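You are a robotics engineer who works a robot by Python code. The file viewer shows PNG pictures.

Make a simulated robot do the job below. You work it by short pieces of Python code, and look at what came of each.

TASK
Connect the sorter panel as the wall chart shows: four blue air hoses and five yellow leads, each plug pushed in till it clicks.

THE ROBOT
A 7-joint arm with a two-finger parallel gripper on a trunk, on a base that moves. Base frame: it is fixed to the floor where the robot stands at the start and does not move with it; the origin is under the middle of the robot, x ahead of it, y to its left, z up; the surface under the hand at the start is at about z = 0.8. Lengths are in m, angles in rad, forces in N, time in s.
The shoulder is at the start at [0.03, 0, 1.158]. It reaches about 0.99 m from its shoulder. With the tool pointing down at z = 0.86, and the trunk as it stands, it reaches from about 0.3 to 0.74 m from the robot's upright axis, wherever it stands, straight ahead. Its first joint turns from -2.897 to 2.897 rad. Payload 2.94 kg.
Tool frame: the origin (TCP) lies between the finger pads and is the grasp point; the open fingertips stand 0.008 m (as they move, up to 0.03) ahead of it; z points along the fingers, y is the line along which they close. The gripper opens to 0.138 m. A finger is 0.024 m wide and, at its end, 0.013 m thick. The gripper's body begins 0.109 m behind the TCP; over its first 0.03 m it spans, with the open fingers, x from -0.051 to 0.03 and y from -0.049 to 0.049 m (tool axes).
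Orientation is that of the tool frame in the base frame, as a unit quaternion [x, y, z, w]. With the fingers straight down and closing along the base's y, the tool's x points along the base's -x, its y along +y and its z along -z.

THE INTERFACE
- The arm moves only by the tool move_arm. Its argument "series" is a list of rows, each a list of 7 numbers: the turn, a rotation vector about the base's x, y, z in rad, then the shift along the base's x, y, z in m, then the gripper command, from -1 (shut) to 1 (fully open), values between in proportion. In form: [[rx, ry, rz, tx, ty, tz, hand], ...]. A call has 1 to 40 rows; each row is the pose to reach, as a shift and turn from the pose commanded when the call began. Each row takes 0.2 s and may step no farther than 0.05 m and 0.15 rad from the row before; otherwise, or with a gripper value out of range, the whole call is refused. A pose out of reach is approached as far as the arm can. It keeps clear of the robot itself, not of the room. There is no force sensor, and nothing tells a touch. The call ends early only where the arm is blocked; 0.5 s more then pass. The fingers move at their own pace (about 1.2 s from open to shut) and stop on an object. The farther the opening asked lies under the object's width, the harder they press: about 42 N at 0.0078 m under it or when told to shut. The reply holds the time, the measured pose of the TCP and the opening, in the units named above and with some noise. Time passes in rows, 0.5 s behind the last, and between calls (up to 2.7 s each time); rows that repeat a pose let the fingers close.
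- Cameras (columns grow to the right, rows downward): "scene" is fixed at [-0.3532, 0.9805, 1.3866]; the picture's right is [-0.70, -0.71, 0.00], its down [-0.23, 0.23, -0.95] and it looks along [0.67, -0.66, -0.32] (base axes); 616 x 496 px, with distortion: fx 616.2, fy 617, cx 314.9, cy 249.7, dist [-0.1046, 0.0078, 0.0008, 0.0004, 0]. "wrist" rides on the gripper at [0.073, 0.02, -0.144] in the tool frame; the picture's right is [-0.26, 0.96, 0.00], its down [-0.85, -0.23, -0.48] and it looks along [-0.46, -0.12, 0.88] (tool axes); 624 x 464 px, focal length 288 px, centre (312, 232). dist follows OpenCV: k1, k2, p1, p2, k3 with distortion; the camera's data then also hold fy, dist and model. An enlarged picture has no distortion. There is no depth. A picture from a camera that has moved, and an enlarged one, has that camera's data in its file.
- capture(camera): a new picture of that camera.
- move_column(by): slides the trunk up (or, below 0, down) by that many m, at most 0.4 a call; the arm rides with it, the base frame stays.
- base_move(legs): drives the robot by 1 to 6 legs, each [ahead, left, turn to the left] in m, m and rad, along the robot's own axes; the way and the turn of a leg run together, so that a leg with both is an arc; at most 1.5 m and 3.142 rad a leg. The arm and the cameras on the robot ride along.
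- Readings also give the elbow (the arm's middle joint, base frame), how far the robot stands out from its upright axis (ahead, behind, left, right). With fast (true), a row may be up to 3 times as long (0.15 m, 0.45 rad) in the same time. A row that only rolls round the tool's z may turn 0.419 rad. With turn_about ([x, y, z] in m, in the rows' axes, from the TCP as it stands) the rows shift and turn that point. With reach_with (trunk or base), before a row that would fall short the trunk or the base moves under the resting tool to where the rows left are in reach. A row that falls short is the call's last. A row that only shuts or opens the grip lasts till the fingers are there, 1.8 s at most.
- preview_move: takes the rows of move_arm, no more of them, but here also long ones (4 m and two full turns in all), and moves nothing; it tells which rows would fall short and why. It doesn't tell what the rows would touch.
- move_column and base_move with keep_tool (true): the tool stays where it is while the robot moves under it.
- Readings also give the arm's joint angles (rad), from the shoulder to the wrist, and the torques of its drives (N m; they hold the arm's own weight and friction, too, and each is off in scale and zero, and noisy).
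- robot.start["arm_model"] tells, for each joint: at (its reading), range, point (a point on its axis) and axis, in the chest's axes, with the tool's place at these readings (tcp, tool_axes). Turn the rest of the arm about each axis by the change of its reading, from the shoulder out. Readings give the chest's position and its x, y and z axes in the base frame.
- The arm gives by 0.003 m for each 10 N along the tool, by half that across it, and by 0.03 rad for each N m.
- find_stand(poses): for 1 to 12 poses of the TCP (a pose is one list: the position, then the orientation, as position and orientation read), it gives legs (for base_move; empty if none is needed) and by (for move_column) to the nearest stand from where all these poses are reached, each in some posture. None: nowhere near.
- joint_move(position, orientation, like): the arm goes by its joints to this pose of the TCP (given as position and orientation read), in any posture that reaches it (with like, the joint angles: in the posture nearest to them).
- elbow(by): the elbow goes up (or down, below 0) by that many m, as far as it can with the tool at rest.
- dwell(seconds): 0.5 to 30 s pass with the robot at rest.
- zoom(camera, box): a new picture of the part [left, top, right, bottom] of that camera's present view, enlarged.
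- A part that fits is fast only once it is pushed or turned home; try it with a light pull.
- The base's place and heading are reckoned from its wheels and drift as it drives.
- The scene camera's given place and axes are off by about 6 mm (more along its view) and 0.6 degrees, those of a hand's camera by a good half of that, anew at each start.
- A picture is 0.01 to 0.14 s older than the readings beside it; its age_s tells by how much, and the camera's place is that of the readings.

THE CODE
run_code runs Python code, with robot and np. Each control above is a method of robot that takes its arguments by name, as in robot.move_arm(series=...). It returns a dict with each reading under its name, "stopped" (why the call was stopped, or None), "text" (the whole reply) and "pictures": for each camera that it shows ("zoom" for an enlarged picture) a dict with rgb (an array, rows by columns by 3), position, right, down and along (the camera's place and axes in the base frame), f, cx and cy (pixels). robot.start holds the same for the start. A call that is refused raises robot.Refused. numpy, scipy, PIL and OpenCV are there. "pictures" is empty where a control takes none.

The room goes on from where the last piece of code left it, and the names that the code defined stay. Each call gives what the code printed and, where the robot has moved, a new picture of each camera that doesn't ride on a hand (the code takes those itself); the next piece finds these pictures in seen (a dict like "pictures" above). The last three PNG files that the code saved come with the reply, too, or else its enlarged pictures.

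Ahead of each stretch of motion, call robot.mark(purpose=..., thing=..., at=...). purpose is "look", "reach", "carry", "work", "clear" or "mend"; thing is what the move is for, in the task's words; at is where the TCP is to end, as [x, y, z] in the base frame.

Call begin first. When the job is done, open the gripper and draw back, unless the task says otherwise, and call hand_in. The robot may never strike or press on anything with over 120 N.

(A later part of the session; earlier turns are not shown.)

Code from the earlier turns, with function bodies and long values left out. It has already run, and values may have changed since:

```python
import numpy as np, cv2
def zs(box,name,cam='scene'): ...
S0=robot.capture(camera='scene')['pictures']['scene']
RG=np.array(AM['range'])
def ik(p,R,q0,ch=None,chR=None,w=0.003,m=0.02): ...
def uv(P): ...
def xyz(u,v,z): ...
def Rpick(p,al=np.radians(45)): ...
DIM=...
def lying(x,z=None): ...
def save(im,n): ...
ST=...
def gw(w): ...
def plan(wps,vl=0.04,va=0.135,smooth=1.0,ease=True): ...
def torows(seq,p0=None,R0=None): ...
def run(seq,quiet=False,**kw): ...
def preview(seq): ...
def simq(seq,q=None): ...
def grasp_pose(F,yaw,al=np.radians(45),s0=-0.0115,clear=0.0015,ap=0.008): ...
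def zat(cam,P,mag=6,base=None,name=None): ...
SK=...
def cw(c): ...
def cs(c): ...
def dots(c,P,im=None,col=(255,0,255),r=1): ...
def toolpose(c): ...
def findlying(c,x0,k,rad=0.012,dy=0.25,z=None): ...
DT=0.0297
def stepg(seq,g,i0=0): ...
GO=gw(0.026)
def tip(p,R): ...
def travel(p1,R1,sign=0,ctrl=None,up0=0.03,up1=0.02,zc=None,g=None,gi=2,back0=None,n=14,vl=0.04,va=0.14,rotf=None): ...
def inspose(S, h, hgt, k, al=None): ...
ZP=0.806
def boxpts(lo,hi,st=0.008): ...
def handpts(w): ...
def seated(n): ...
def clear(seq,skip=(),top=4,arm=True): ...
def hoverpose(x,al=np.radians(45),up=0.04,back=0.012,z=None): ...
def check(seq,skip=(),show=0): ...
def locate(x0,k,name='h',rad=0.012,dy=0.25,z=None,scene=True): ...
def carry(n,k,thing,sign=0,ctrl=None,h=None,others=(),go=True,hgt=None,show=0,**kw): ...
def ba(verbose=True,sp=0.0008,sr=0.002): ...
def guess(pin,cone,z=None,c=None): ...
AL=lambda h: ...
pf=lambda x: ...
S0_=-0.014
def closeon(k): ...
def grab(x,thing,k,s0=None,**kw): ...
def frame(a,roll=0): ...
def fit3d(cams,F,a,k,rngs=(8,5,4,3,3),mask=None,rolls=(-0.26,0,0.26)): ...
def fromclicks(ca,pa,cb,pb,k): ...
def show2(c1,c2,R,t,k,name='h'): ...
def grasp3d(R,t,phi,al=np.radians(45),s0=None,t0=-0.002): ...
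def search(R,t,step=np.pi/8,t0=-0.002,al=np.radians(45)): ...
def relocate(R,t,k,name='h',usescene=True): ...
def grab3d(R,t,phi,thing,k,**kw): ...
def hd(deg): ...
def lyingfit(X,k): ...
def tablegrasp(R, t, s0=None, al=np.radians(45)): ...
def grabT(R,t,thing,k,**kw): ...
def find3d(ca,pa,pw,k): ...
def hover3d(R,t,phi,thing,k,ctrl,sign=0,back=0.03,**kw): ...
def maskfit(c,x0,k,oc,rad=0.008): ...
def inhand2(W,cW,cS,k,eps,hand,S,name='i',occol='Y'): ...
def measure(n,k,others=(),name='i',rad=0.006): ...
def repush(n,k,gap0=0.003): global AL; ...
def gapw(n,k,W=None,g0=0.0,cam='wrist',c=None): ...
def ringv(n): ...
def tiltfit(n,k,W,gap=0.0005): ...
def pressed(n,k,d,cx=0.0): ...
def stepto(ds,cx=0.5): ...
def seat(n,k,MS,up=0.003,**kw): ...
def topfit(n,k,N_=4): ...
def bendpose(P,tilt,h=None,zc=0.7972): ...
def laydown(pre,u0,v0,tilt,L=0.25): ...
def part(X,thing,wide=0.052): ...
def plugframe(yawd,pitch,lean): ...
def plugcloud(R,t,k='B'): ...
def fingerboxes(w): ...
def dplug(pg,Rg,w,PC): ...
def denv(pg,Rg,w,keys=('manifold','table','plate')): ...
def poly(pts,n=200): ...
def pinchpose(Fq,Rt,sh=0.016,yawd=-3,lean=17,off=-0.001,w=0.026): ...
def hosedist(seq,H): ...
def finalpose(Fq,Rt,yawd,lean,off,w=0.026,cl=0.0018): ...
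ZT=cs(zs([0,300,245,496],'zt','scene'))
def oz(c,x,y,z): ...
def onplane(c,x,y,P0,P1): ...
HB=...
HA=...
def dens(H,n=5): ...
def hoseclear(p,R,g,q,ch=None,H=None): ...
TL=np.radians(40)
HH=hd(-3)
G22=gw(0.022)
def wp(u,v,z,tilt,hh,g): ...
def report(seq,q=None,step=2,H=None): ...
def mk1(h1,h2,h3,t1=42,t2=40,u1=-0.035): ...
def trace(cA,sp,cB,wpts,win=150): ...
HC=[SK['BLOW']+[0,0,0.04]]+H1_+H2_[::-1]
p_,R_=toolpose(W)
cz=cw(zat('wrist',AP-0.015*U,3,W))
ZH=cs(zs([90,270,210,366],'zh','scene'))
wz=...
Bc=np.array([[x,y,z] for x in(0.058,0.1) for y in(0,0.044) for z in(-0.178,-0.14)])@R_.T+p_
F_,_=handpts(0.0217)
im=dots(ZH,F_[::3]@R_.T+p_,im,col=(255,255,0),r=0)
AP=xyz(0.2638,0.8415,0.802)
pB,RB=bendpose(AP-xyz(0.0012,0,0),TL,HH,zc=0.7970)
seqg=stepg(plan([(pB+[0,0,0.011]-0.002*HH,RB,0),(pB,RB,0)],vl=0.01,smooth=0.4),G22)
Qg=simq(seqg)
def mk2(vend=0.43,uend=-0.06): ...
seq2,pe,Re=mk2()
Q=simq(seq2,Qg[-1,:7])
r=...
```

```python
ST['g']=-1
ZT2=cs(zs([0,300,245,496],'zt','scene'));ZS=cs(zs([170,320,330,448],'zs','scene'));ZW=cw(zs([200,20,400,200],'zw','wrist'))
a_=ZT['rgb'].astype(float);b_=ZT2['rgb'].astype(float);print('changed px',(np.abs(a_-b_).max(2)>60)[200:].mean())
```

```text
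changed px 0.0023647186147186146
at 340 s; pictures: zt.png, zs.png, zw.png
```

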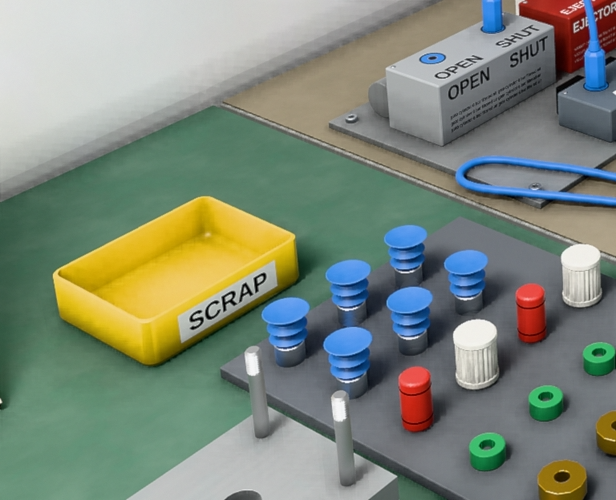

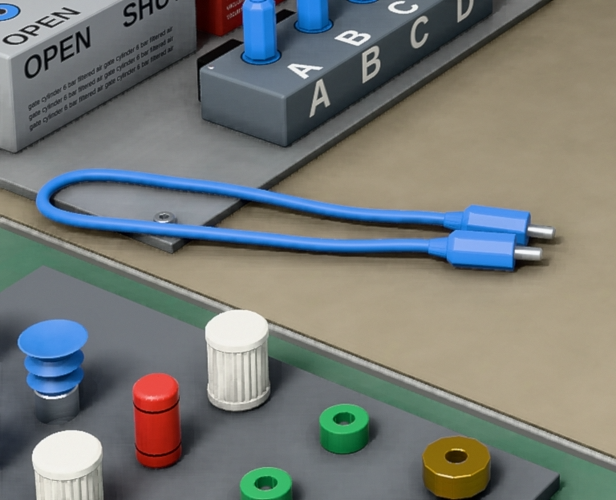

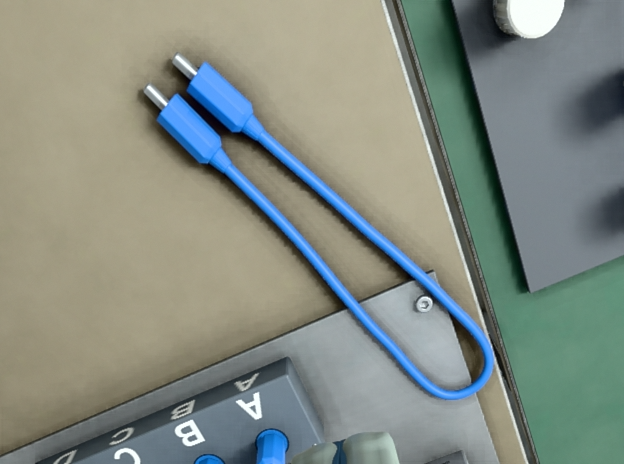

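```python
W=robot.capture(camera='wrist')['pictures']['wrist'];P3=[]
for sp_,wp_ in [([(553,232),(444,219)],[(147,88),(228,172)]),([(541,254),(428,246)],[(176,57),(262,138)])]:
    F,a=fromclicks(ZS,sp_,ZW,wp_,'B');c1=cw(zat('wrist',F-0.012*a,6,W));c2=cs(zat('scene',F-0.012*a,6,S0))
    x0=np.r_[F[:2],np.arctan2(a[1],a[0])];x,e,sc=findlying(c1,x0,'B',0.004,0.1,ZP);x2,e2,sc2=findlying(c2,x0,'B',0.004,0.1,ZP);print(x,x2,uv(np.r_[x[:2],0]));P3.append((x+x2)/2)
print(np.linalg.norm(P3[0][:2]-P3[1][:2]))
print([uv(oz(ZW,x,y,0.803)).round(3) for x,y in[(350,300),(420,385),(455,395),(488,370),(470,325),(420,275)]])
```

```text
tip [0.2078 0.396  0.8067] cone [0.2268 0.4459 0.8067] len 0.0534 err 0.0006 0.0003
[ 0.3461  0.3004 -2.5224] [ 0.3481  0.3015 -2.5662] [0.212  0.4063 0.    ]
tip [0.2279 0.3902 0.8069] cone [0.2508 0.4386 0.8065] len 0.0535 err 0.0005 0.0002
[ 0.3358  0.3189 -2.445 ] [ 0.3402  0.3166 -2.3469] [0.2324 0.4006 0.    ]
0.01914869663847882
[array([0.26 , 0.537, 0.803]), array([0.28 , 0.606, 0.803]), array([0.299, 0.622, 0.803]), array([0.324, 0.614, 0.803]), array([0.322, 0.581, 0.803]), array([0.304, 0.54 , 0.803])]
at 340 s; pictures: 921_zoom.png, 922_zoom.png, 923_zoom.png
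```

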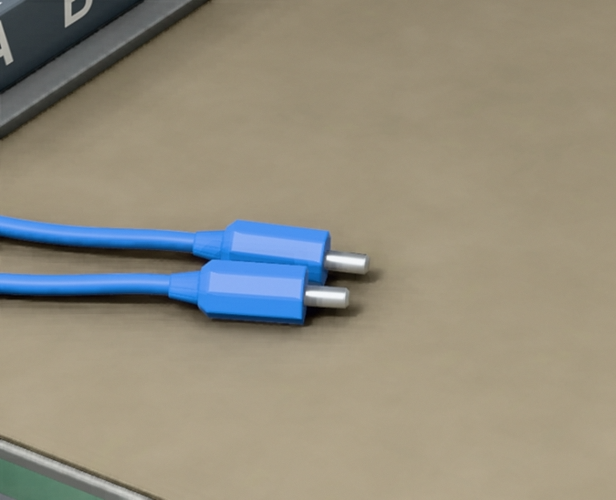

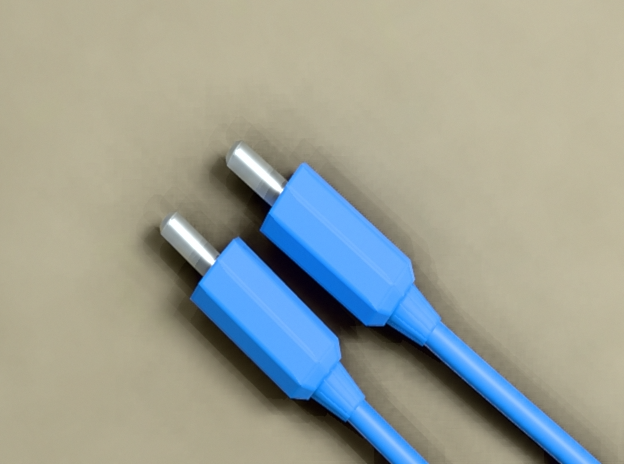

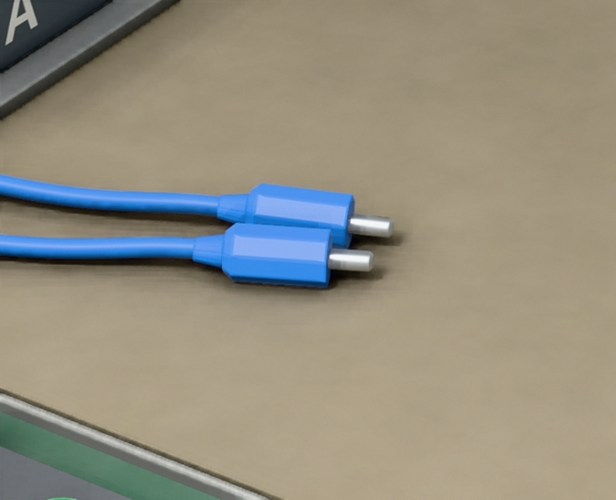

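```python
X=np.array([0.3468,0.3007,-2.543]);G13=gw(0.013)
print(RG.round(2))
ph,Rg,pg=hoverpose(X,back=0.04,up=0.03);Th=tip(ph,Rg);T0=tip(ST['p'],ST['R'])
seq=travel(ph,Rg,0,up0=0,up1=0,ctrl=[T0+xyz(-0.005,0,-0.08),Th+[0,0,0.07]],g=G13,gi=0,vl=0.035)
Q=report(seq);check(seq)
```

```text
[[-2.86  2.86]
 [-1.47  2.06]
 [-2.57  2.57]
 [ 0.03  2.57]
 [-2.86  2.86]
 [-2.01  2.01]
 [-3.    3.  ]]
0 [0.267 0.487 1.074] [-0.67  0.47  0.2   1.62 -0.21  1.01  0.82  0.01] [148. 309.]
2 [0.258 0.48  1.013] [-0.63  0.68  0.23  1.46 -0.18  1.17  0.65  0.01] [132. 233.]
4 [0.246 0.47  0.952] [-0.6   0.91  0.26  1.27 -0.18  1.34  0.5   0.02] [ 98. 154.]
6 [0.236 0.46  0.893] [-0.59  1.19  0.27  0.99 -0.18  1.55  0.34  0.03] [59. 82.]
8 [0.231 0.456 0.846] [-0.64  1.55  0.28  0.48 -0.18  1.88  0.19  0.11] [43. 47.]
9 [0.231 0.455 0.838] [-0.67  1.65  0.22  0.28 -0.13  1.99  0.14  2.42] [43. 46.]
10 rows; max ik err mm 2.42 max dq 0.28 end q [-0.67  1.65  0.22  0.28 -0.13  1.99  0.14]
clear: finger-table 31.5@9, body-plugA 52.5@9, finger-manifold 52.6@9, finger-plugA 53.7@9
every row is in reach
at 340 s; pictures: scene
```

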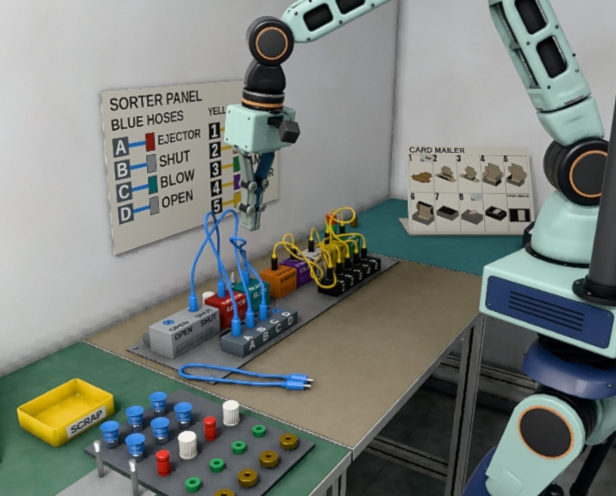

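```python
def partpose(X,al=np.radians(28),sc=-0.059):
    pd=np.array([np.cos(X[2]),np.sin(X[2]),0]);R=Rpick(pd,al);low=np.r_[X[:2],0.7998]+sc*pd
    T=low+0.012*R[:,0];return T-DT*R[:,2],R
pp,Rp_=partpose(X);ph=pp+[0,0,0.03]
pg,Rg=grasp_pose(np.r_[X[:2],ZP],X[2],s0=S0_)
for nm,(a_,b_) in dict(hover=(ph,Rp_),part=(pp,Rp_),grip=(pg,Rg)).items():
    q,e=ik(a_,b_,np.array([-0.6,1.19,0.27,0.99,-0.18,1.55,0.34]));print(nm,q.round(2),e,uv(tip(a_,b_)),hoseclear(a_,b_,GO,q));clear([(a_,b_,GO)],arm=False)
Th=tip(ph,Rp_);seq=travel(ph,Rp_,0,up0=0,up1=0,ctrl=[T0+xyz(-0.005,0,-0.08),Th+[0,0,0.07]],g=G13,gi=0,vl=0.035)
ok=check(seq)
```

```text
hover [-0.55  1.19  0.29  1.15 -0.21  1.32  0.24] 2.4616427385212032e-05 [0.2294 0.4523 0.8354] (np.float64(51.1307617150847), np.float64(58.30239155220245))
clear: finger-table 31.8@0, finger-manifold 65.6@0, finger-plate 67.4@0, finger-plugA 75.9@0
part [-0.56  1.25  0.28  1.12 -0.22  1.29  0.24] 2.2364758639834677e-05 [0.2294 0.4523 0.8054] (np.float64(45.44866215428881), np.float64(55.128228858209205))
clear: finger-table 1.8@0, finger-manifold 52.3@0, finger-plate 52.5@0, body-plugA 52.7@0
grip [-0.6   1.49  0.28  0.74 -0.18  1.71  0.19] 6.180087278373134e-05 [0.2171 0.4201 0.808 ] (np.float64(42.38016959094039), np.float64(44.14487267666636))
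clear: finger-table 1.5@0, body-plugA 39.4@0, body-manifold 51.4@0, finger-manifold 57.1@0
10 rows; max ik err mm 0.01 max dq 0.11 end q [-0.55  1.19  0.29  1.15 -0.22  1.32  0.24]
clear: finger-table 31.8@9, finger-manifold 67.2@9, finger-plate 68.8@9, finger-plugA 75.9@9
every row is in reach
at 340 s; pictures: scene
```

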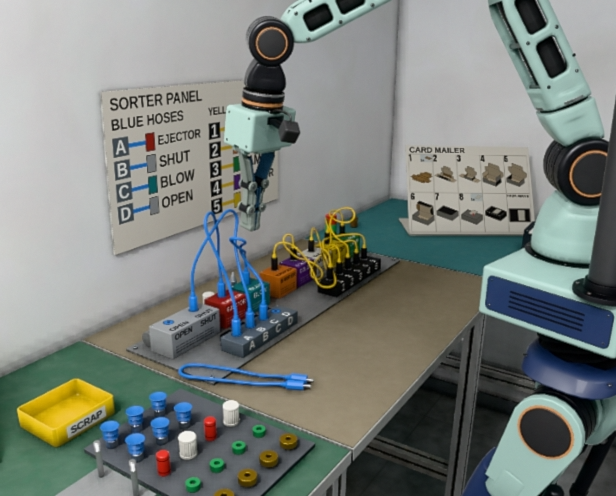

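```python
robot.mark(purpose='mend',thing='fallen blue hose: reach behind its plug',at=[float(v) for v in pp])
run(seq)
X=locate(X,'B',rad=0.004,dy=0.1)
W=ST['W'];cz=cw(zat('wrist',tip(pp,Rp_),4,W));F_,_=handpts(0.013);Fp=F_@Rp_.T+pp;Fp=Fp[Fp[:,2]<0.812]
save(dots(cz,Fp),'zw')
```

```text
t 342.9 pos [0.3988 0.3346 0.8614] err mm [ 0.4925 -1.2318 -0.2572] rot mrad [ 1.9301 -4.2295 -0.49  ] w 0.0132 
 q [-0.559  1.187  0.283  1.152 -0.208  1.318  0.237] tq [0.08, -17.47, 1.52, -7.53, 0.11, 0.62, 0.07] chest [0.0008 0.0004 1.2069]
cam-derived err [ 1.6243 -0.9053 -0.4666] [ 0.5617 -2.4884  4.2357]
wrist [ 0.3461  0.3026 -2.5164] 0.38 1.63
scene [ 0.3482  0.3016 -2.5772] 0.83 1.41
at 343 s; pictures: scene, h.png, zw.png
```

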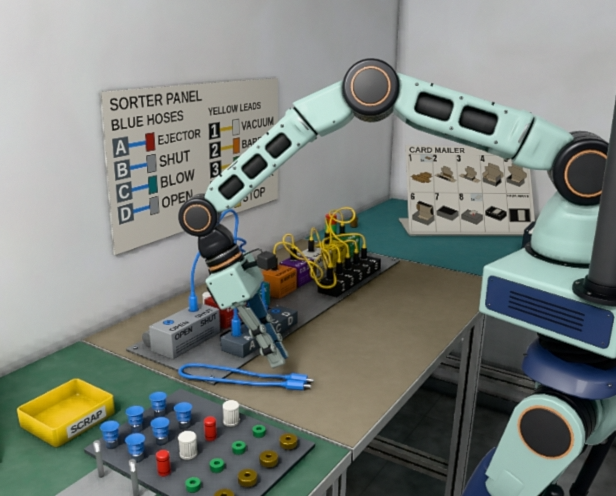

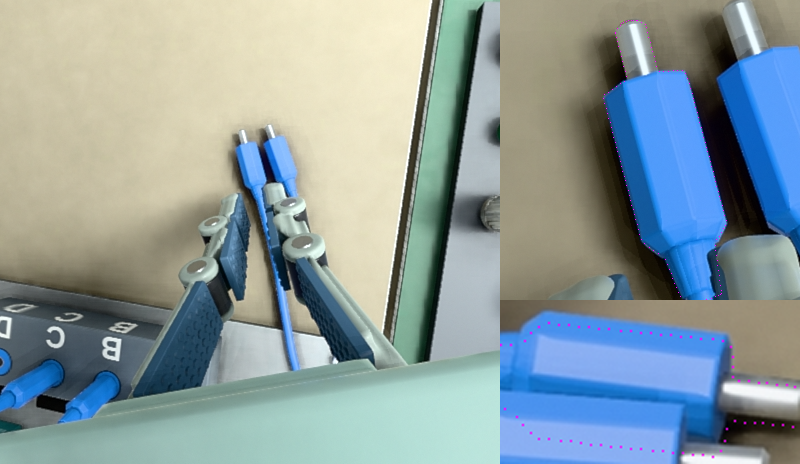

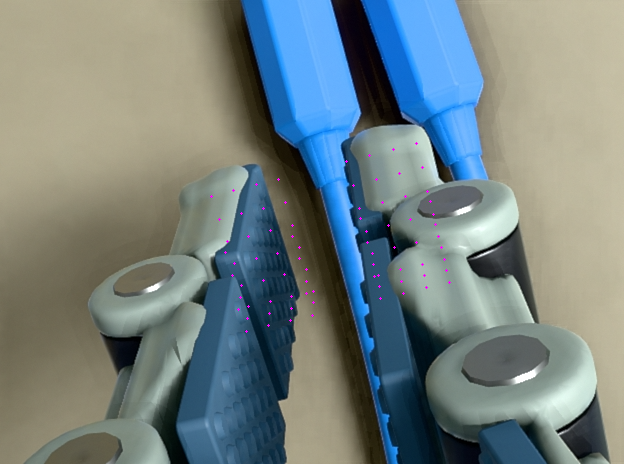

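```python
Xc=X.copy();Xc[:2]=(X[:2]*2+np.array([0.3468,0.3007]))/3;Xc[2]=-2.525
pp,Rp_=partpose(Xc,sc=-0.062);pp=pp-xyz(0.0012,-0.0005,0)
seq=stepg(plan([(pp+[0,0,0.012],Rp_,0),(pp,Rp_,0)],vl=0.012,smooth=0.4),ST['g'])
robot.mark(purpose='work',thing='part the two ends of the hose',at=[float(v) for v in pp])
r=run(seq+[(pp,Rp_,ST['g']),(pp,Rp_,gw(0.056))])
X=locate(X,'B',rad=0.005,dy=0.14)
```

```text
t 345.3 pos [0.3996 0.3393 0.8322] err mm [-0.8395  0.571   0.5428] rot mrad [-2.18   -4.0104 -0.0905] w 0.0563 
 q [-0.574  1.26   0.274  1.093 -0.218  1.302  0.223] tq [-0.04, -17.52, 1.54, -7.88, 0.16, 0.72, 0.04] chest [0.0009 0.0005 1.2069]
cam-derived err [ 0.6436 -0.3451 -1.5346] [-0.8982 -2.9876 -1.4442]
wrist [ 0.3473  0.3018 -2.5261] 0.21 1.76
scene [ 0.3483  0.3014 -2.5756] 0.46 1.59
at 345 s; pictures: scene, h.png
```

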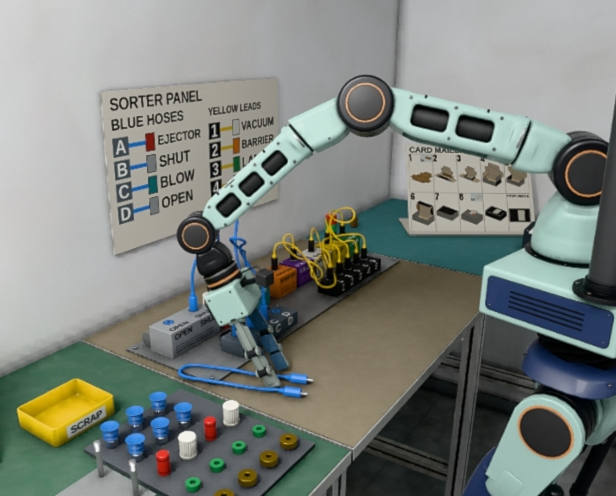

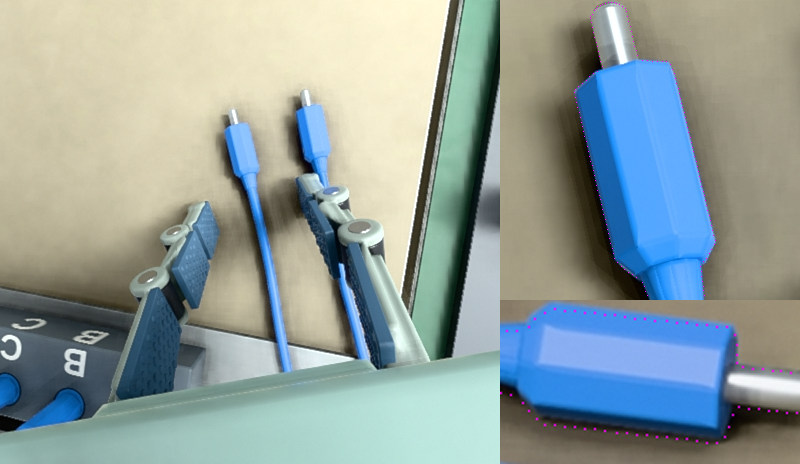

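```python
X=np.array([0.3475,0.3016,-2.532])
pg,Rg=grasp_pose(np.r_[X[:2],ZP+0.0005],X[2],s0=S0_); Rp,tp=lying(np.r_[X,ZP]); ST['hand']=(Rg.T@Rp,Rg.T@(tp-pg))
pd=np.array([np.cos(X[2]),np.sin(X[2]),0])
Rm_=Rpick(pd,np.radians(40));Tm=tip(pg,Rg)-0.014*pd+[0,0,0.005]
seq=[(ST['p']+[0,0,0.002],ST['R'],GO)]+stepg(plan([(Tm-DT*Rm_[:,2],Rm_,0),(pg,Rg,0)],vl=0.011,va=0.07,smooth=0.4),GO)
for s in seq: print(uv(tip(*s[:2])).round(4),(np.array(denv(s[0],s[1],0.026))*1e3).round(1))
if check(seq):
    robot.mark(purpose='reach',thing='blue hose for D-OPEN, first plug',at=[float(v) for v in pg])
    run(seq);Xn=locate(X,'B',rad=0.004,dy=0.1);p_,R_=toolpose(ST['W']);Rl,tl=lying(np.r_[Xn,ZP]);print('tip rel plug',Rl.T@(tip(p_,R_)-tl)*1e3)
```

```text
[0.2315 0.4551 0.8074] [50.5  3.8 50.5]
[0.2304 0.4523 0.8064] [50.9  2.5 51.8]
[0.2282 0.4468 0.8084] [53.   3.9 55.9]
[0.2261 0.4414 0.8105] [54.9  5.5 59.5]
[0.2238 0.4358 0.8123] [56.7  6.7 62.8]
[0.2211 0.4289 0.8114] [57.7  5.4 65. ]
[0.2189 0.4233 0.8094] [57.1  3.  65.6]
[0.218  0.421  0.8085] [56.7  2.  65.6]
8 rows; max ik err mm 0.02 max dq 0.08 end q [-0.61  1.5   0.28  0.73 -0.18  1.72  0.18]
clear: finger-table 2.0@7, body-plugA 40.5@7, finger-manifold 50.5@0, finger-plate 50.5@0
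every row is in reach
t 347.4 pos [0.3752 0.3213 0.8289] err mm [-0.9967 -0.3393 -0.5864] rot mrad [-0.3085  0.8563  6.4134] w 0.0259 
 q [-0.611  1.499  0.274  0.724 -0.18   1.719  0.18 ] tq [0.52, -18.75, 0.81, -7.81, 0.12, 1.0, 0.02] chest [0.0009 0.0005 1.2069]
cam-derived err [ 1.0401 -1.4031 -2.1628] [0.4739 0.3828 3.5607]
wrist [ 0.3466  0.3018 -2.5263] 0.23 1.08
scene [ 0.3487  0.3016 -2.5979] 0.50 0.53
tip rel plug [-13.7033  -0.6172   0.3233]
at 347 s; pictures: scene, h.png
```

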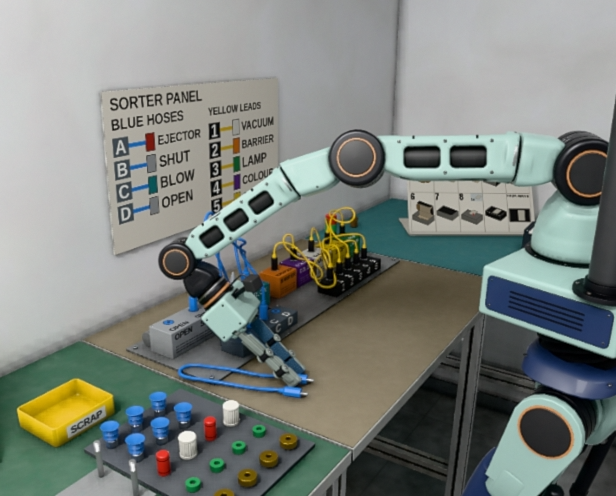

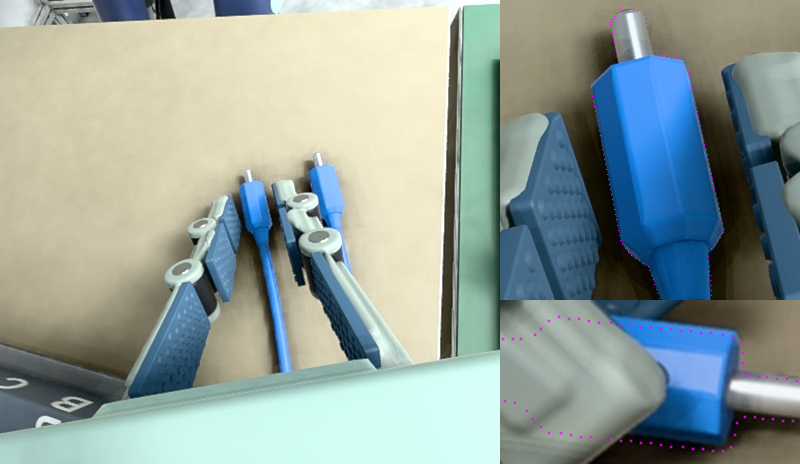

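```python
ST['hand']=(ST['R'].T@Rp,R_.T@(tl-p_));closeon('B');save(ST['gimg'],'g')
for hh in (0,8):
    p1,R1=inspose(SK['D'],hd(hh),DIM['B']['pl']+0.008,'B')
    seq=travel(p1,R1,0,ctrl=[xyz(0.17,0.39,0.90),xyz(0.045,0.48,0.96)],vl=0.035);Q=report(seq);check(seq)
```

```text
grip width 0.0155 cam-derived err [ 1.0359 -1.2635 -2.1782]
0 [0.216 0.42  0.822] [-0.6   1.44  0.27  0.81 -0.18  1.68  0.2   0.01] [44. 52.]
2 [0.197 0.416 0.86 ] [-0.56  1.14  0.26  1.24 -0.2   1.4   0.28  0.03] [58. 62.]
4 [0.165 0.422 0.885] [-0.54  0.87  0.22  1.61 -0.26  1.08  0.38  0.02] [ 91. 109.]
6 [0.13  0.441 0.906] [-0.54  0.67  0.15  1.87 -0.34  0.79  0.48  0.02] [104. 151.]
8 [0.098 0.471 0.918] [-0.59  0.54  0.01  2.07 -0.47  0.47  0.62  0.02] [116. 185.]
10 [0.071 0.511 0.919] [-0.83  0.55 -0.35  2.21 -0.56  0.08  0.78  0.05] [ 83. 204.]
12 [0.056 0.556 0.906] [-1.    0.73 -0.61  2.27 -0.36 -0.37  0.73  0.03] [ 38. 207.]
14 [0.053 0.587 0.877] [-0.98  0.93 -0.62  2.24 -0.2  -0.66  0.72  0.01] [ 15. 202.]
15 [0.053 0.59  0.87 ] [-0.98  0.96 -0.61  2.23 -0.18 -0.69  0.73  0.  ] [ 13. 202.]
16 rows; max ik err mm 0.05 max dq 0.23 end q [-0.98  0.96 -0.61  2.23 -0.18 -0.69  0.73]
clear: finger-plugC 12.3@15, finger-table 15.5@0, finger-manifold 27.6@15, body-plugA 48.0@0
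every row is in reach
0 [0.216 0.42  0.823] [-0.6   1.43  0.27  0.82 -0.18  1.68  0.19  0.02] [44. 52.]
2 [0.194 0.416 0.862] [-0.54  1.11  0.27  1.29 -0.21  1.36  0.26  0.03] [59. 61.]
4 [0.16  0.424 0.889] [-0.5   0.82  0.23  1.68 -0.26  1.01  0.33  0.02] [ 92. 111.]
6 [0.122 0.447 0.909] [-0.47  0.62  0.17  1.95 -0.34  0.68  0.39  0.02] [107. 159.]
8 [0.088 0.483 0.919] [-0.49  0.51  0.03  2.14 -0.45  0.31  0.47  0.02] [106. 196.]
10 [0.064 0.528 0.916] [-0.67  0.55 -0.28  2.26 -0.42 -0.14  0.47  0.04] [ 68. 214.]
12 [0.054 0.576 0.893] [-0.67  0.74 -0.37  2.27 -0.29 -0.59  0.41  0.02] [ 21. 214.]
14 [0.053 0.59  0.87 ] [-0.66  0.86 -0.36  2.24 -0.24 -0.74  0.4   0.  ] [ 16. 212.]
14 [0.053 0.59  0.87 ] [-0.66  0.86 -0.36  2.24 -0.24 -0.74  0.4   0.  ] [ 16. 212.]
15 rows; max ik err mm 0.04 max dq 0.25 end q [-0.66  0.86 -0.36  2.24 -0.24 -0.74  0.4 ]
clear: finger-plugC 13.0@14, finger-table 16.3@0, finger-manifold 27.6@14, body-plugA 48.5@0
every row is in reach
at 348 s; pictures: scene, g.png
```

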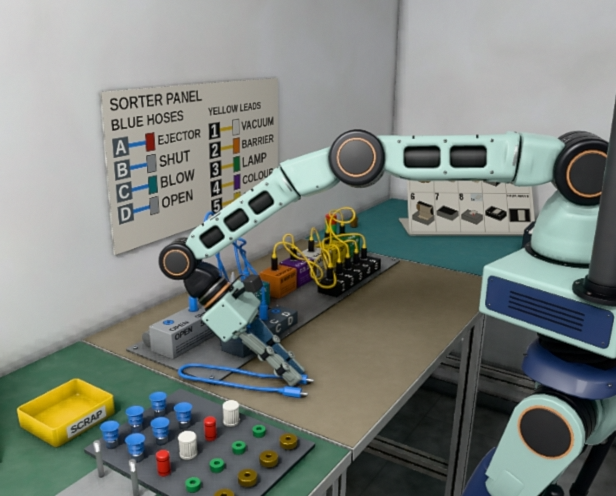

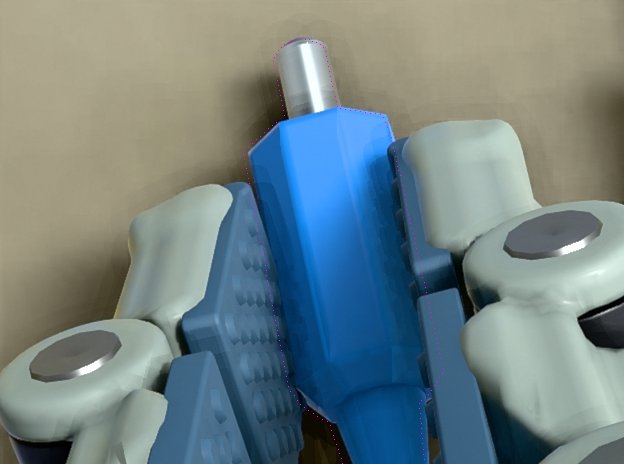

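```python
MS=carry('D','B','blue hose plug to socket D',0,ctrl=[xyz(0.17,0.39,0.90),xyz(0.045,0.48,0.96)],h=hd(3),others=[])
```

```text
roll 0.45
15 rows; max ik err mm 0.05 max dq 0.25 end q [-0.86  0.92 -0.52  2.24 -0.19 -0.72  0.6 ]
clear: finger-plugC 13.4@14, finger-table 16.4@0, finger-manifold 27.6@14, body-plugA 48.6@0
every row is in reach
t 351.5 pos [0.5401 0.1825 0.8913] err mm [-1.4001  0.0034  0.6613] rot mrad [ 4.7336 -2.7235  2.4945] w 0.0155 
 q [-0.995  0.991 -0.668  2.241 -0.279 -0.759  0.794] tq [0.6, -12.27, -5.18, -2.7, 0.49, -0.73, -0.02] chest [0.001  0.0005 1.2068]
cam-derived err [ 0.5942 -2.0815 -0.5844] [ 3.3144 -0.5011  5.6758]
D [-2.385  -0.9562] 0.0097 0.02 0.85 True
eps [ 0.398   0.4409  0.845   0.4317 -1.1082  0.3875]
in-hand change [ 1.   0.  -1.5  0.   0. ] [ 0.7946 -0.5671 -1.1797 -0.6359  7.9854]
tip-socket (u,v,z) mm [ 1.7359 -0.2949  7.8182] tilt (u,v) mrad [-4.7334  2.255 ]
at 352 s; pictures: scene, w.png, i.png
```

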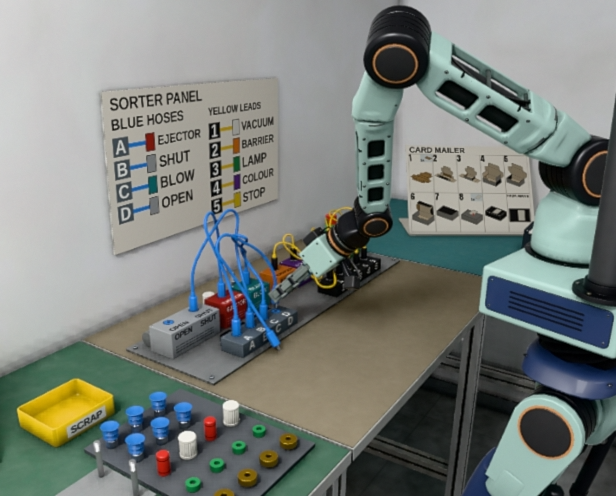

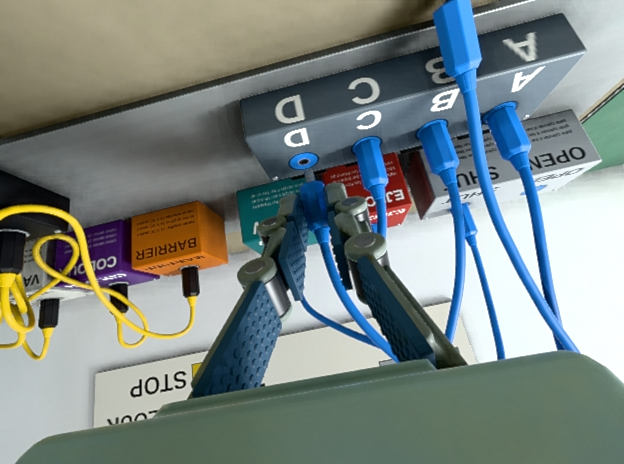

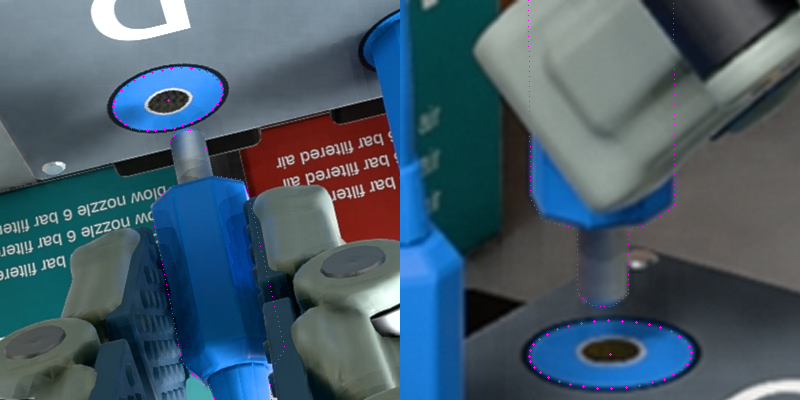

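```python
seat('D','B',MS)
ZS=cs(zs([200,225,360,365],'zs','scene'))
W=robot.capture(camera='wrist')['pictures']['wrist'];save(W['rgb'],'w')
```

```text
cam-derived err [ 2.5261 -1.3469 11.2451] [  8.5504 -23.8581   3.7103]
push force [ 0.2981  2.2506 14.2962] tool above seat mm -0.8 w 0.0155
cam-derived err [-0.0827  0.0457 -3.5857] [-3.5198  0.4199  6.1955]
pull force [ 0.8334  4.3521 -7.5208] tool above seat mm -0.6
gap pushed -0.60 pulled -0.60
at 355 s; pictures: scene, p.png, zs.png, w.png
```

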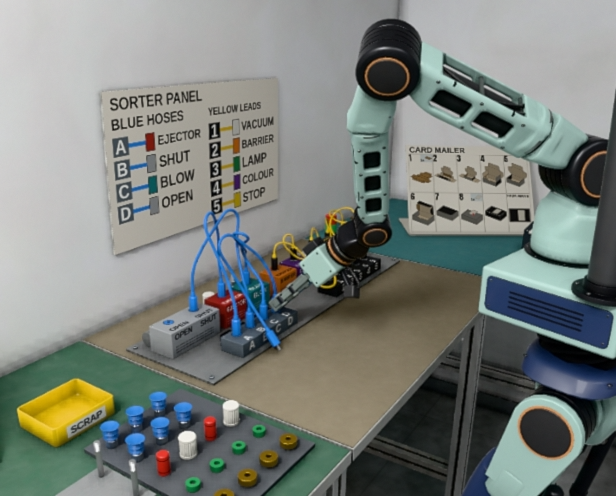

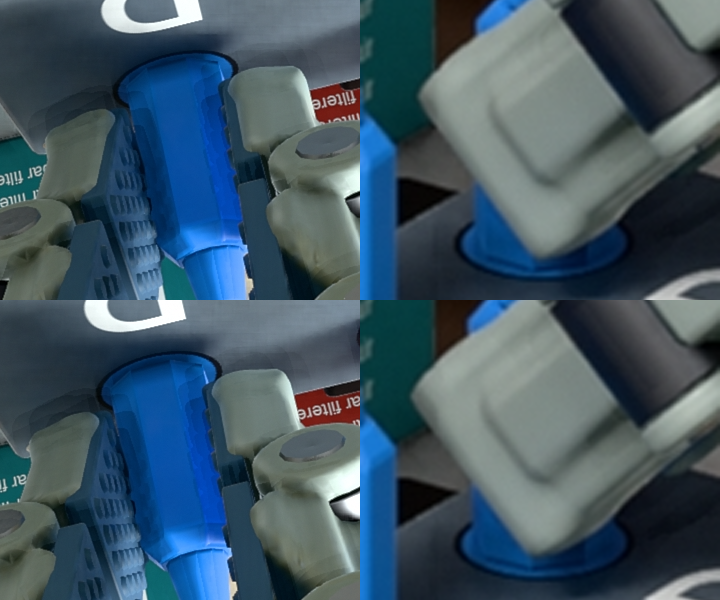

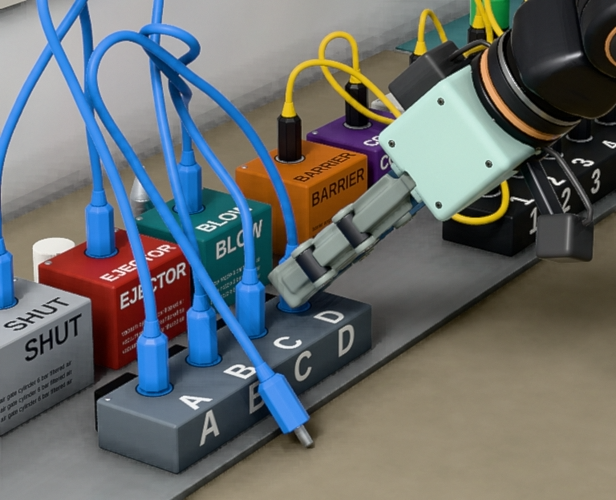

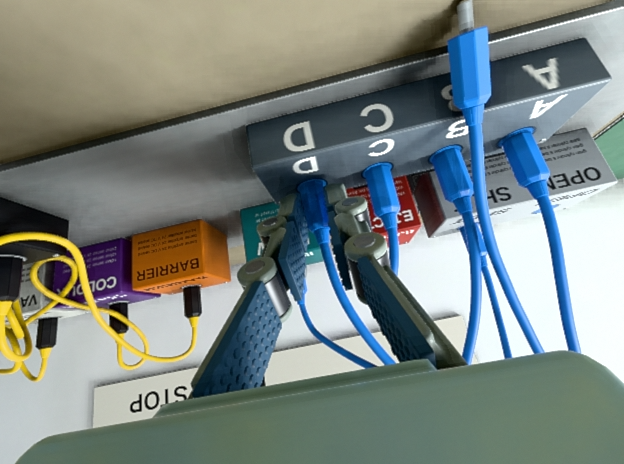

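```python
seated('D')
R5,t5=find3d(ZS,[(309,444),(259,365)],[(465,0),(475,125)],'B');print(uv(R5[:,2]))
CW=cw(W)
HD1=trace(ZS,[(255,355),(230,320),(200,275),(170,225),(140,180),(110,125)],CW,[(475,125),(478,170),(485,220),(500,270),(520,315),(540,352),(580,420)],300)
HD2=trace(ZS,[(291,235),(283,200),(255,150),(215,100),(170,62)],CW,[(322,235),(330,265),(345,300),(368,335),(392,362),(450,420),(520,480)],300)
search(R5,t5)
```

```text
tip [0.138  0.5185 0.8007] cone [0.1404 0.5513 0.8422] len 0.0530 err 0.0009 0.0000
  roll -0.26 -> -0.45 res 0.28
  roll 0.00 -> -0.45 res 0.28
  roll 0.26 -> 0.33 res 0.28
F [0.1385 0.5267 0.8099] axis [-0.0397 -0.611  -0.7906] roll 0.3333138106440213
[ 0.2704 -0.7683  0.5802]
(255, 355) [476. 138.] [0.14  0.554 0.848] 0.0001
(230, 320) [480. 181.] [0.142 0.57  0.866] 0.0001
(200, 275) [488. 231.] [0.145 0.588 0.89 ] 0.0000
(170, 225) [505. 281.] [0.151 0.603 0.918] 0.0001
(140, 180) [525. 325.] [0.16  0.617 0.945] 0.0000
(110, 125) [555. 377.] [0.17  0.628 0.978] 0.0000
(291, 235) [327. 253.] [0.052 0.592 0.881] 0.0001
(283, 200) [340. 288.] [0.055 0.596 0.903] 0.0000
(255, 150) [372. 340.] [0.067 0.607 0.936] 0.0000
(215, 100) [422. 392.] [0.09  0.618 0.971] 0.0000
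(170, 62) [452. 421.] [0.105 0.638 0.995] 0.0000
phi -2.36 z [ 0.59 -0.72 -0.37] x [-0.64 -0.14 -0.75] q [-0.15  1.81  0.22  0.23 -2.66 -1.99  1.31] e 48.4 clear: body-rearB -25.4@1, finger-manifold -16.8@1, finger-rearB -11.7@1
phi -1.96 z [ 0.67 -0.52 -0.53] x [-0.73 -0.35 -0.59] q [-0.39  1.74 -0.95  0.58 -1.51 -1.99  1.34] e 0.4 clear: finger-manifold -16.7@0, finger-plugC -7.7@0, finger-plate -4.0@0
phi -1.57 z [ 0.65 -0.3  -0.7 ] x [-0.71 -0.57 -0.42] q [-0.66  1.54 -0.99  1.22 -1.51 -1.79  1.32] e 0.1 clear: finger-manifold -13.4@0, finger-plugC -6.9@0, finger-plugD -6.0@0
phi -1.18 z [ 0.53 -0.1  -0.84] x [-0.58 -0.76 -0.27] q [-0.84  1.35 -0.96  1.58 -1.54 -1.47  1.49] e 0.1 clear: finger-manifold -7.8@0, finger-plate 4.5@0, finger-plugC 7.4@1
phi -0.79 z [ 0.32  0.05 -0.95] x [-0.37 -0.91 -0.17] q [-1.05  1.25 -0.99  1.78 -1.54 -1.17  1.8 ] e 0.1 clear: finger-manifold -1.9@0, finger-plate 11.8@0, finger-table 15.0@0
phi -0.39 z [ 0.06  0.12 -0.99] x [-0.11 -0.99 -0.13] q [-0.44  0.85  0.09  1.81 -0.12  0.34  0.25] e 0.1 clear: finger-manifold 5.0@0, finger-plate 19.2@0, finger-table 21.6@0
phi 0.00 z [-0.22  0.11 -0.97] x [ 0.16 -0.98 -0.15] q [-0.87  0.94 -0.29  1.69 -0.04  0.53  0.68] e 0.1 clear: finger-manifold 3.2@0, finger-plate 14.8@0, finger-table 17.3@0
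phi 0.39 z [-0.47  0.02 -0.89] x [ 0.41 -0.88 -0.23] q [-1.05  1.14 -0.46  1.4   0.    0.89  1.04] e 0.1 clear: finger-manifold -3.9@0, finger-plate 7.1@0, finger-table 10.6@0
phi 0.79 z [-0.64 -0.14 -0.75] x [ 0.59 -0.72 -0.37] q [-1.02  1.41 -0.52  0.94  0.02  1.37  1.35] e 0.3 clear: finger-manifold -11.7@0, finger-plate 0.9@0, finger-plugA 4.3@1
phi 1.18 z [-0.73 -0.35 -0.59] x [ 0.67 -0.52 -0.53] q [-0.83  1.76 -0.51  0.2  -0.01  1.93  1.64] e 22.2 clear: finger-manifold -15.7@0, finger-plugA -7.2@1, finger-plate -3.2@0
phi 1.57 z [-0.71 -0.57 -0.42] x [ 0.65 -0.3  -0.7 ] q [-0.81  1.73 -0.48  0.31  0.    1.99  1.93] e 79.0 clear: finger-manifold -16.8@0, body-rearB -8.9@0, finger-plugA -6.7@1
at 355 s; pictures: h.png
```

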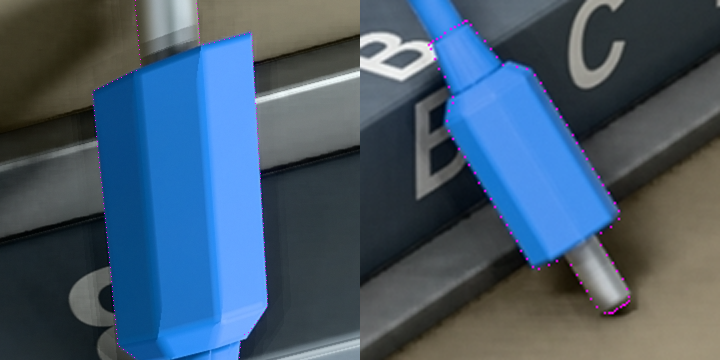

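```python
HD=HD1+[xyz(0.165,0.635,1.01),xyz(0.135,0.64,1.02)]+HD2[::-1]
HALL=np.concatenate([dens(HA),dens(HB,3),dens(HC),dens(HD[1:-1])])
PHI=-0.12
pg,Rg,h=grasp3d(R5,t5,PHI,t0=-0.0025);ph=pg-0.032*Rg[:,2];clear([(pg,Rg,GO)],arm=False)
p,R=ST['p'],ST['R'];d=-R[:,2]
sv=dict(p=ST['p'],R=ST['R'],g=ST['g']);ST['p']=p+0.012*d;ST['g']=GO
seq=travel(ph,Rg,0,ctrl=[tip(p,R)+0.07*d,tip(ph,Rg)+xyz(-0.01,-0.035,0.03)],back0=0.018*d,up1=0,vl=0.025)
ST.update(sv)
seq=[(p,R,GO),(p+0.004*d,R,GO),(p+0.012*d,R,GO)]+seq
Q=report(seq,step=1);clear(seq[5:]);preview(seq)
print([np.round(min(dplug(a_,b_,0.026,plugcloud(R5,t5)))*1e3) for a_,b_,c_ in seq])
```

```text
clear: finger-manifold 5.9@0, finger-plate 17.5@0, finger-table 19.6@0, finger-plugA 32.3@0
0 [0.051 0.59  0.852] [-0.97  1.03 -0.64  2.22 -0.25 -0.78  0.78  0.  ] [ 11. 206.]
1 [0.051 0.588 0.855] [-0.98  1.02 -0.64  2.23 -0.25 -0.78  0.78  0.  ] [ 13. 208.]
2 [0.051 0.582 0.861] [-0.99  1.   -0.65  2.26 -0.25 -0.78  0.78  0.  ] [ 18. 214.]
3 [0.052 0.575 0.867] [-1.    0.97 -0.66  2.28 -0.27 -0.75  0.78  0.  ] [ 18. 216.]
4 [0.056 0.56  0.879] [-1.01  0.88 -0.65  2.3  -0.33 -0.63  0.8   0.01] [ 28. 216.]
5 [0.066 0.545 0.885] [-1.01  0.78 -0.61  2.28 -0.4  -0.43  0.83  0.02] [ 40. 208.]
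6 [0.082 0.533 0.886] [-0.97  0.71 -0.52  2.23 -0.44 -0.23  0.87  0.03] [ 50. 194.]
7 [0.1   0.524 0.882] [-0.89  0.67 -0.37  2.16 -0.45 -0.03  0.88  0.03] [ 43. 178.]
8 [0.118 0.52  0.875] [-0.79  0.68 -0.23  2.06 -0.41  0.16  0.84  0.03] [ 39. 156.]
9 [0.133 0.522 0.866] [-0.72  0.73 -0.12  1.93 -0.35  0.34  0.79  0.02] [ 36. 129.]
10 [0.141 0.527 0.857] [-0.68  0.79 -0.06  1.82 -0.31  0.46  0.75  0.02] [ 33. 106.]
11 [0.144 0.529 0.854] [-0.66  0.81 -0.05  1.77 -0.29  0.52  0.74  0.01] [32. 97.]
11 [0.144 0.529 0.854] [-0.66  0.81 -0.05  1.77 -0.29  0.52  0.74  0.01] [32. 97.]
clear: finger-manifold 21.1@6, finger-plugD 31.3@0, finger-plugC 31.4@0, finger-plugA 36.1@6
every row is in reach
[np.float64(62.0), np.float64(62.0), np.float64(62.0), np.float64(61.0), np.float64(59.0), np.float64(53.0), np.float64(46.0), np.float64(39.0), np.float64(34.0), np.float64(26.0), np.float64(19.0), np.float64(18.0)]
at 355 s; pictures: scene
```

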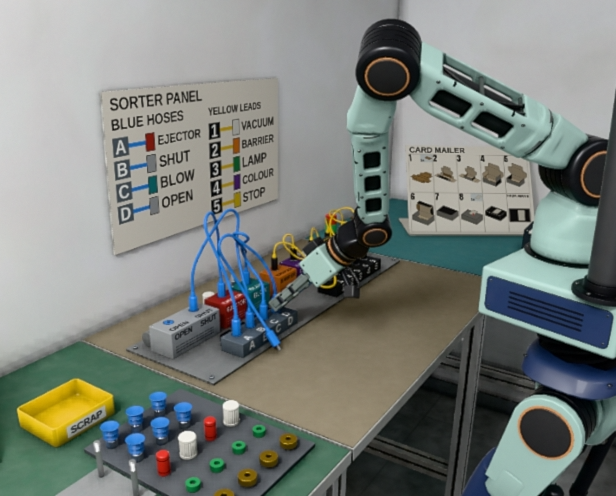

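```python
robot.mark(purpose='clear',thing='plug in socket D',at=[float(v) for v in seq[4][0]])
run(seq[:5],quiet=True)
W=robot.capture(camera='wrist')['pictures']['wrist'];print('gaps',[(n,round(gapw(n,'B',W)[0],2)) for n in 'DCBA'])
c=zat('wrist',(SK['D']+SK['C'])/2+[0,0,0.005],4,W);save(c['rgb'],'zd')
robot.mark(purpose='reach',thing='blue hose D, second plug',at=[float(v) for v in pg])
run(seq[5:])
R5b,t5b=relocate(R5,t5,'B');print(uv(t5b),uv(R5b[:,0]),uv(R5b[:,2]))
```

```text
gaps [('D', np.float64(0.4)), ('C', np.float64(0.35)), ('B', np.float64(0.35)), ('A', np.float64(1.65))]
t 358.4 pos [0.4756 0.2652 0.8836] err mm [-1.4505 -0.478   0.4622] rot mrad [-0.7728 -1.481   2.7076] w 0.0256 
 q [-0.606  0.813  0.03   1.768 -0.4    0.529  0.822] tq [-0.14, -14.31, -0.26, -7.61, -0.05, 0.11, -0.03] chest [-0.001   0.0003  1.2071]
cam-derived err [ 1.6089 -1.9201 -0.3396]
shift mm [ 1.42   -0.7203  1.3583] turn [ 0.0031 -0.0043  0.0018] score 1.50
[0.1399 0.5259 0.8113] [-0.0402 -0.6147 -0.7878] [ 0.2736 -0.765   0.583 ]
at 358 s; pictures: scene, zd.png, w.png, h.png
```

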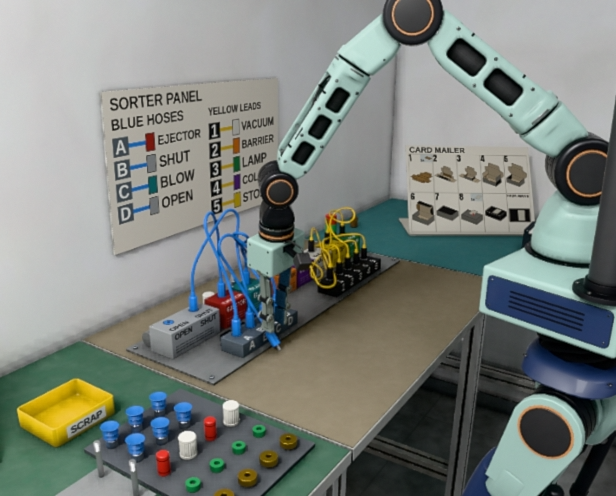

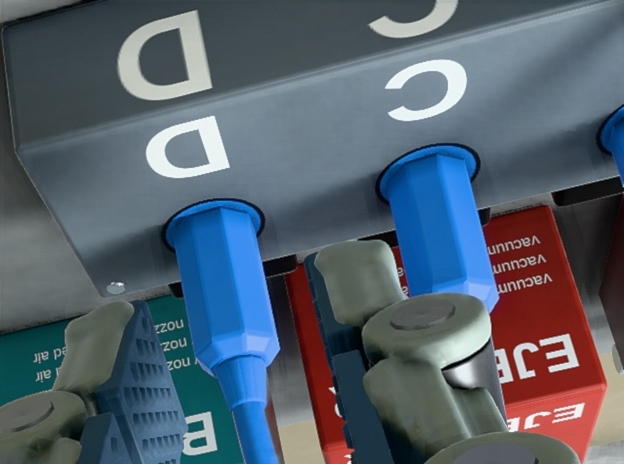

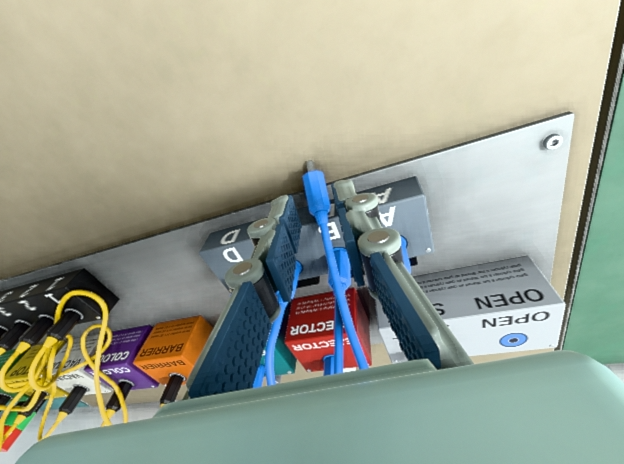

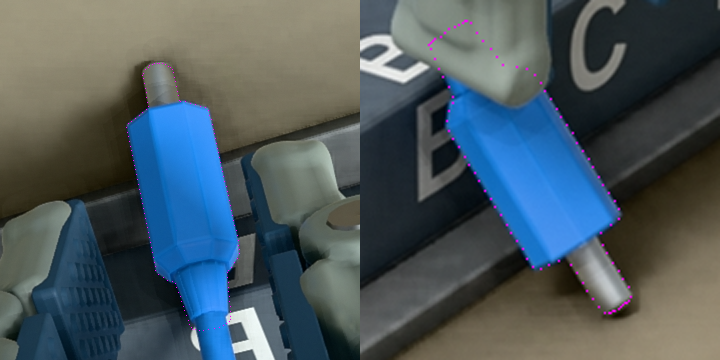

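```python
grab3d(R5b,t5b-xyz(0.0012,-0.001,0),PHI,'blue hose D, second plug','B',t0=-0.002);save(ST['gimg'],'g')
HALL=np.concatenate([dens(HA),dens(HB,3),dens(HC)])
for hh in (0,-10):
    p1,R1=inspose(SK['OPEN'],hd(hh),DIM['B']['pl']+0.008,'B')
    seq=travel(p1,R1,0,ctrl=[xyz(0.17,0.485,0.895),xyz(0.285,0.50,0.92),xyz(0.275,0.64,0.95)],back0=xyz(0,-0.008,0.025),vl=0.035);Q=report(seq);check(seq)
```

```text
clear: finger-manifold 5.1@2, finger-plate 18.3@2, finger-table 20.6@2
grip width 0.0163 cam-derived err [ 0.5027 -0.7881 -0.1881]
0 [0.143 0.528 0.837] [-0.62  0.85  0.01  1.77 -0.4   0.49  0.84  0.  ] [50. 91.]
2 [0.178 0.512 0.88 ] [-0.8   0.71 -0.09  1.91 -0.45  0.39  0.98  0.02] [ 66. 159.]
4 [0.229 0.534 0.909] [-1.03  0.7  -0.25  1.91 -0.52  0.3   1.15  0.02] [ 57. 199.]
6 [0.26  0.59  0.926] [-1.14  0.77 -0.39  1.81 -0.56  0.22  1.24  0.01] [ 47. 194.]
8 [0.265 0.655 0.926] [-1.19  0.91 -0.53  1.7  -0.56  0.08  1.29  0.01] [ 37. 159.]
10 [0.26  0.695 0.902] [-1.23  1.07 -0.66  1.64 -0.5  -0.07  1.33  0.01] [ 27. 123.]
11 [0.259 0.699 0.895] [-1.24  1.1  -0.68  1.63 -0.49 -0.09  1.34  0.  ] [ 22. 118.]
12 rows; max ik err mm 0.02 max dq 0.13 end q [-1.24  1.1  -0.68  1.63 -0.49 -0.09  1.34]
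clear: finger-manifold 11.5@0, finger-rearB 27.8@11, finger-plate 33.2@0, finger-table 34.8@0
every row is in reach
0 [0.143 0.528 0.837] [-0.62  0.85  0.01  1.76 -0.4   0.49  0.84  0.  ] [50. 91.]
2 [0.178 0.512 0.88 ] [-0.82  0.72 -0.11  1.89 -0.45  0.41  1.03  0.02] [ 66. 160.]
4 [0.229 0.534 0.909] [-1.07  0.72 -0.27  1.87 -0.51  0.37  1.23  0.02] [ 58. 204.]
6 [0.26  0.589 0.926] [-1.17  0.81 -0.39  1.75 -0.55  0.34  1.35  0.01] [ 48. 206.]
8 [0.265 0.655 0.926] [-1.21  0.94 -0.52  1.62 -0.57  0.25  1.44  0.01] [ 46. 173.]
10 [0.26  0.695 0.902] [-1.24  1.1  -0.64  1.54 -0.55  0.14  1.53  0.01] [ 43. 141.]
11 [0.26  0.699 0.895] [-1.25  1.13 -0.65  1.53 -0.54  0.13  1.54  0.  ] [ 38. 138.]
12 rows; max ik err mm 0.02 max dq 0.13 end q [-1.25  1.13 -0.65  1.53 -0.54  0.13  1.54]
clear: finger-manifold 11.5@0, finger-rearB 27.8@11, finger-plate 33.2@0, finger-table 34.8@0
every row is in reach
at 361 s; pictures: scene, g.png
```

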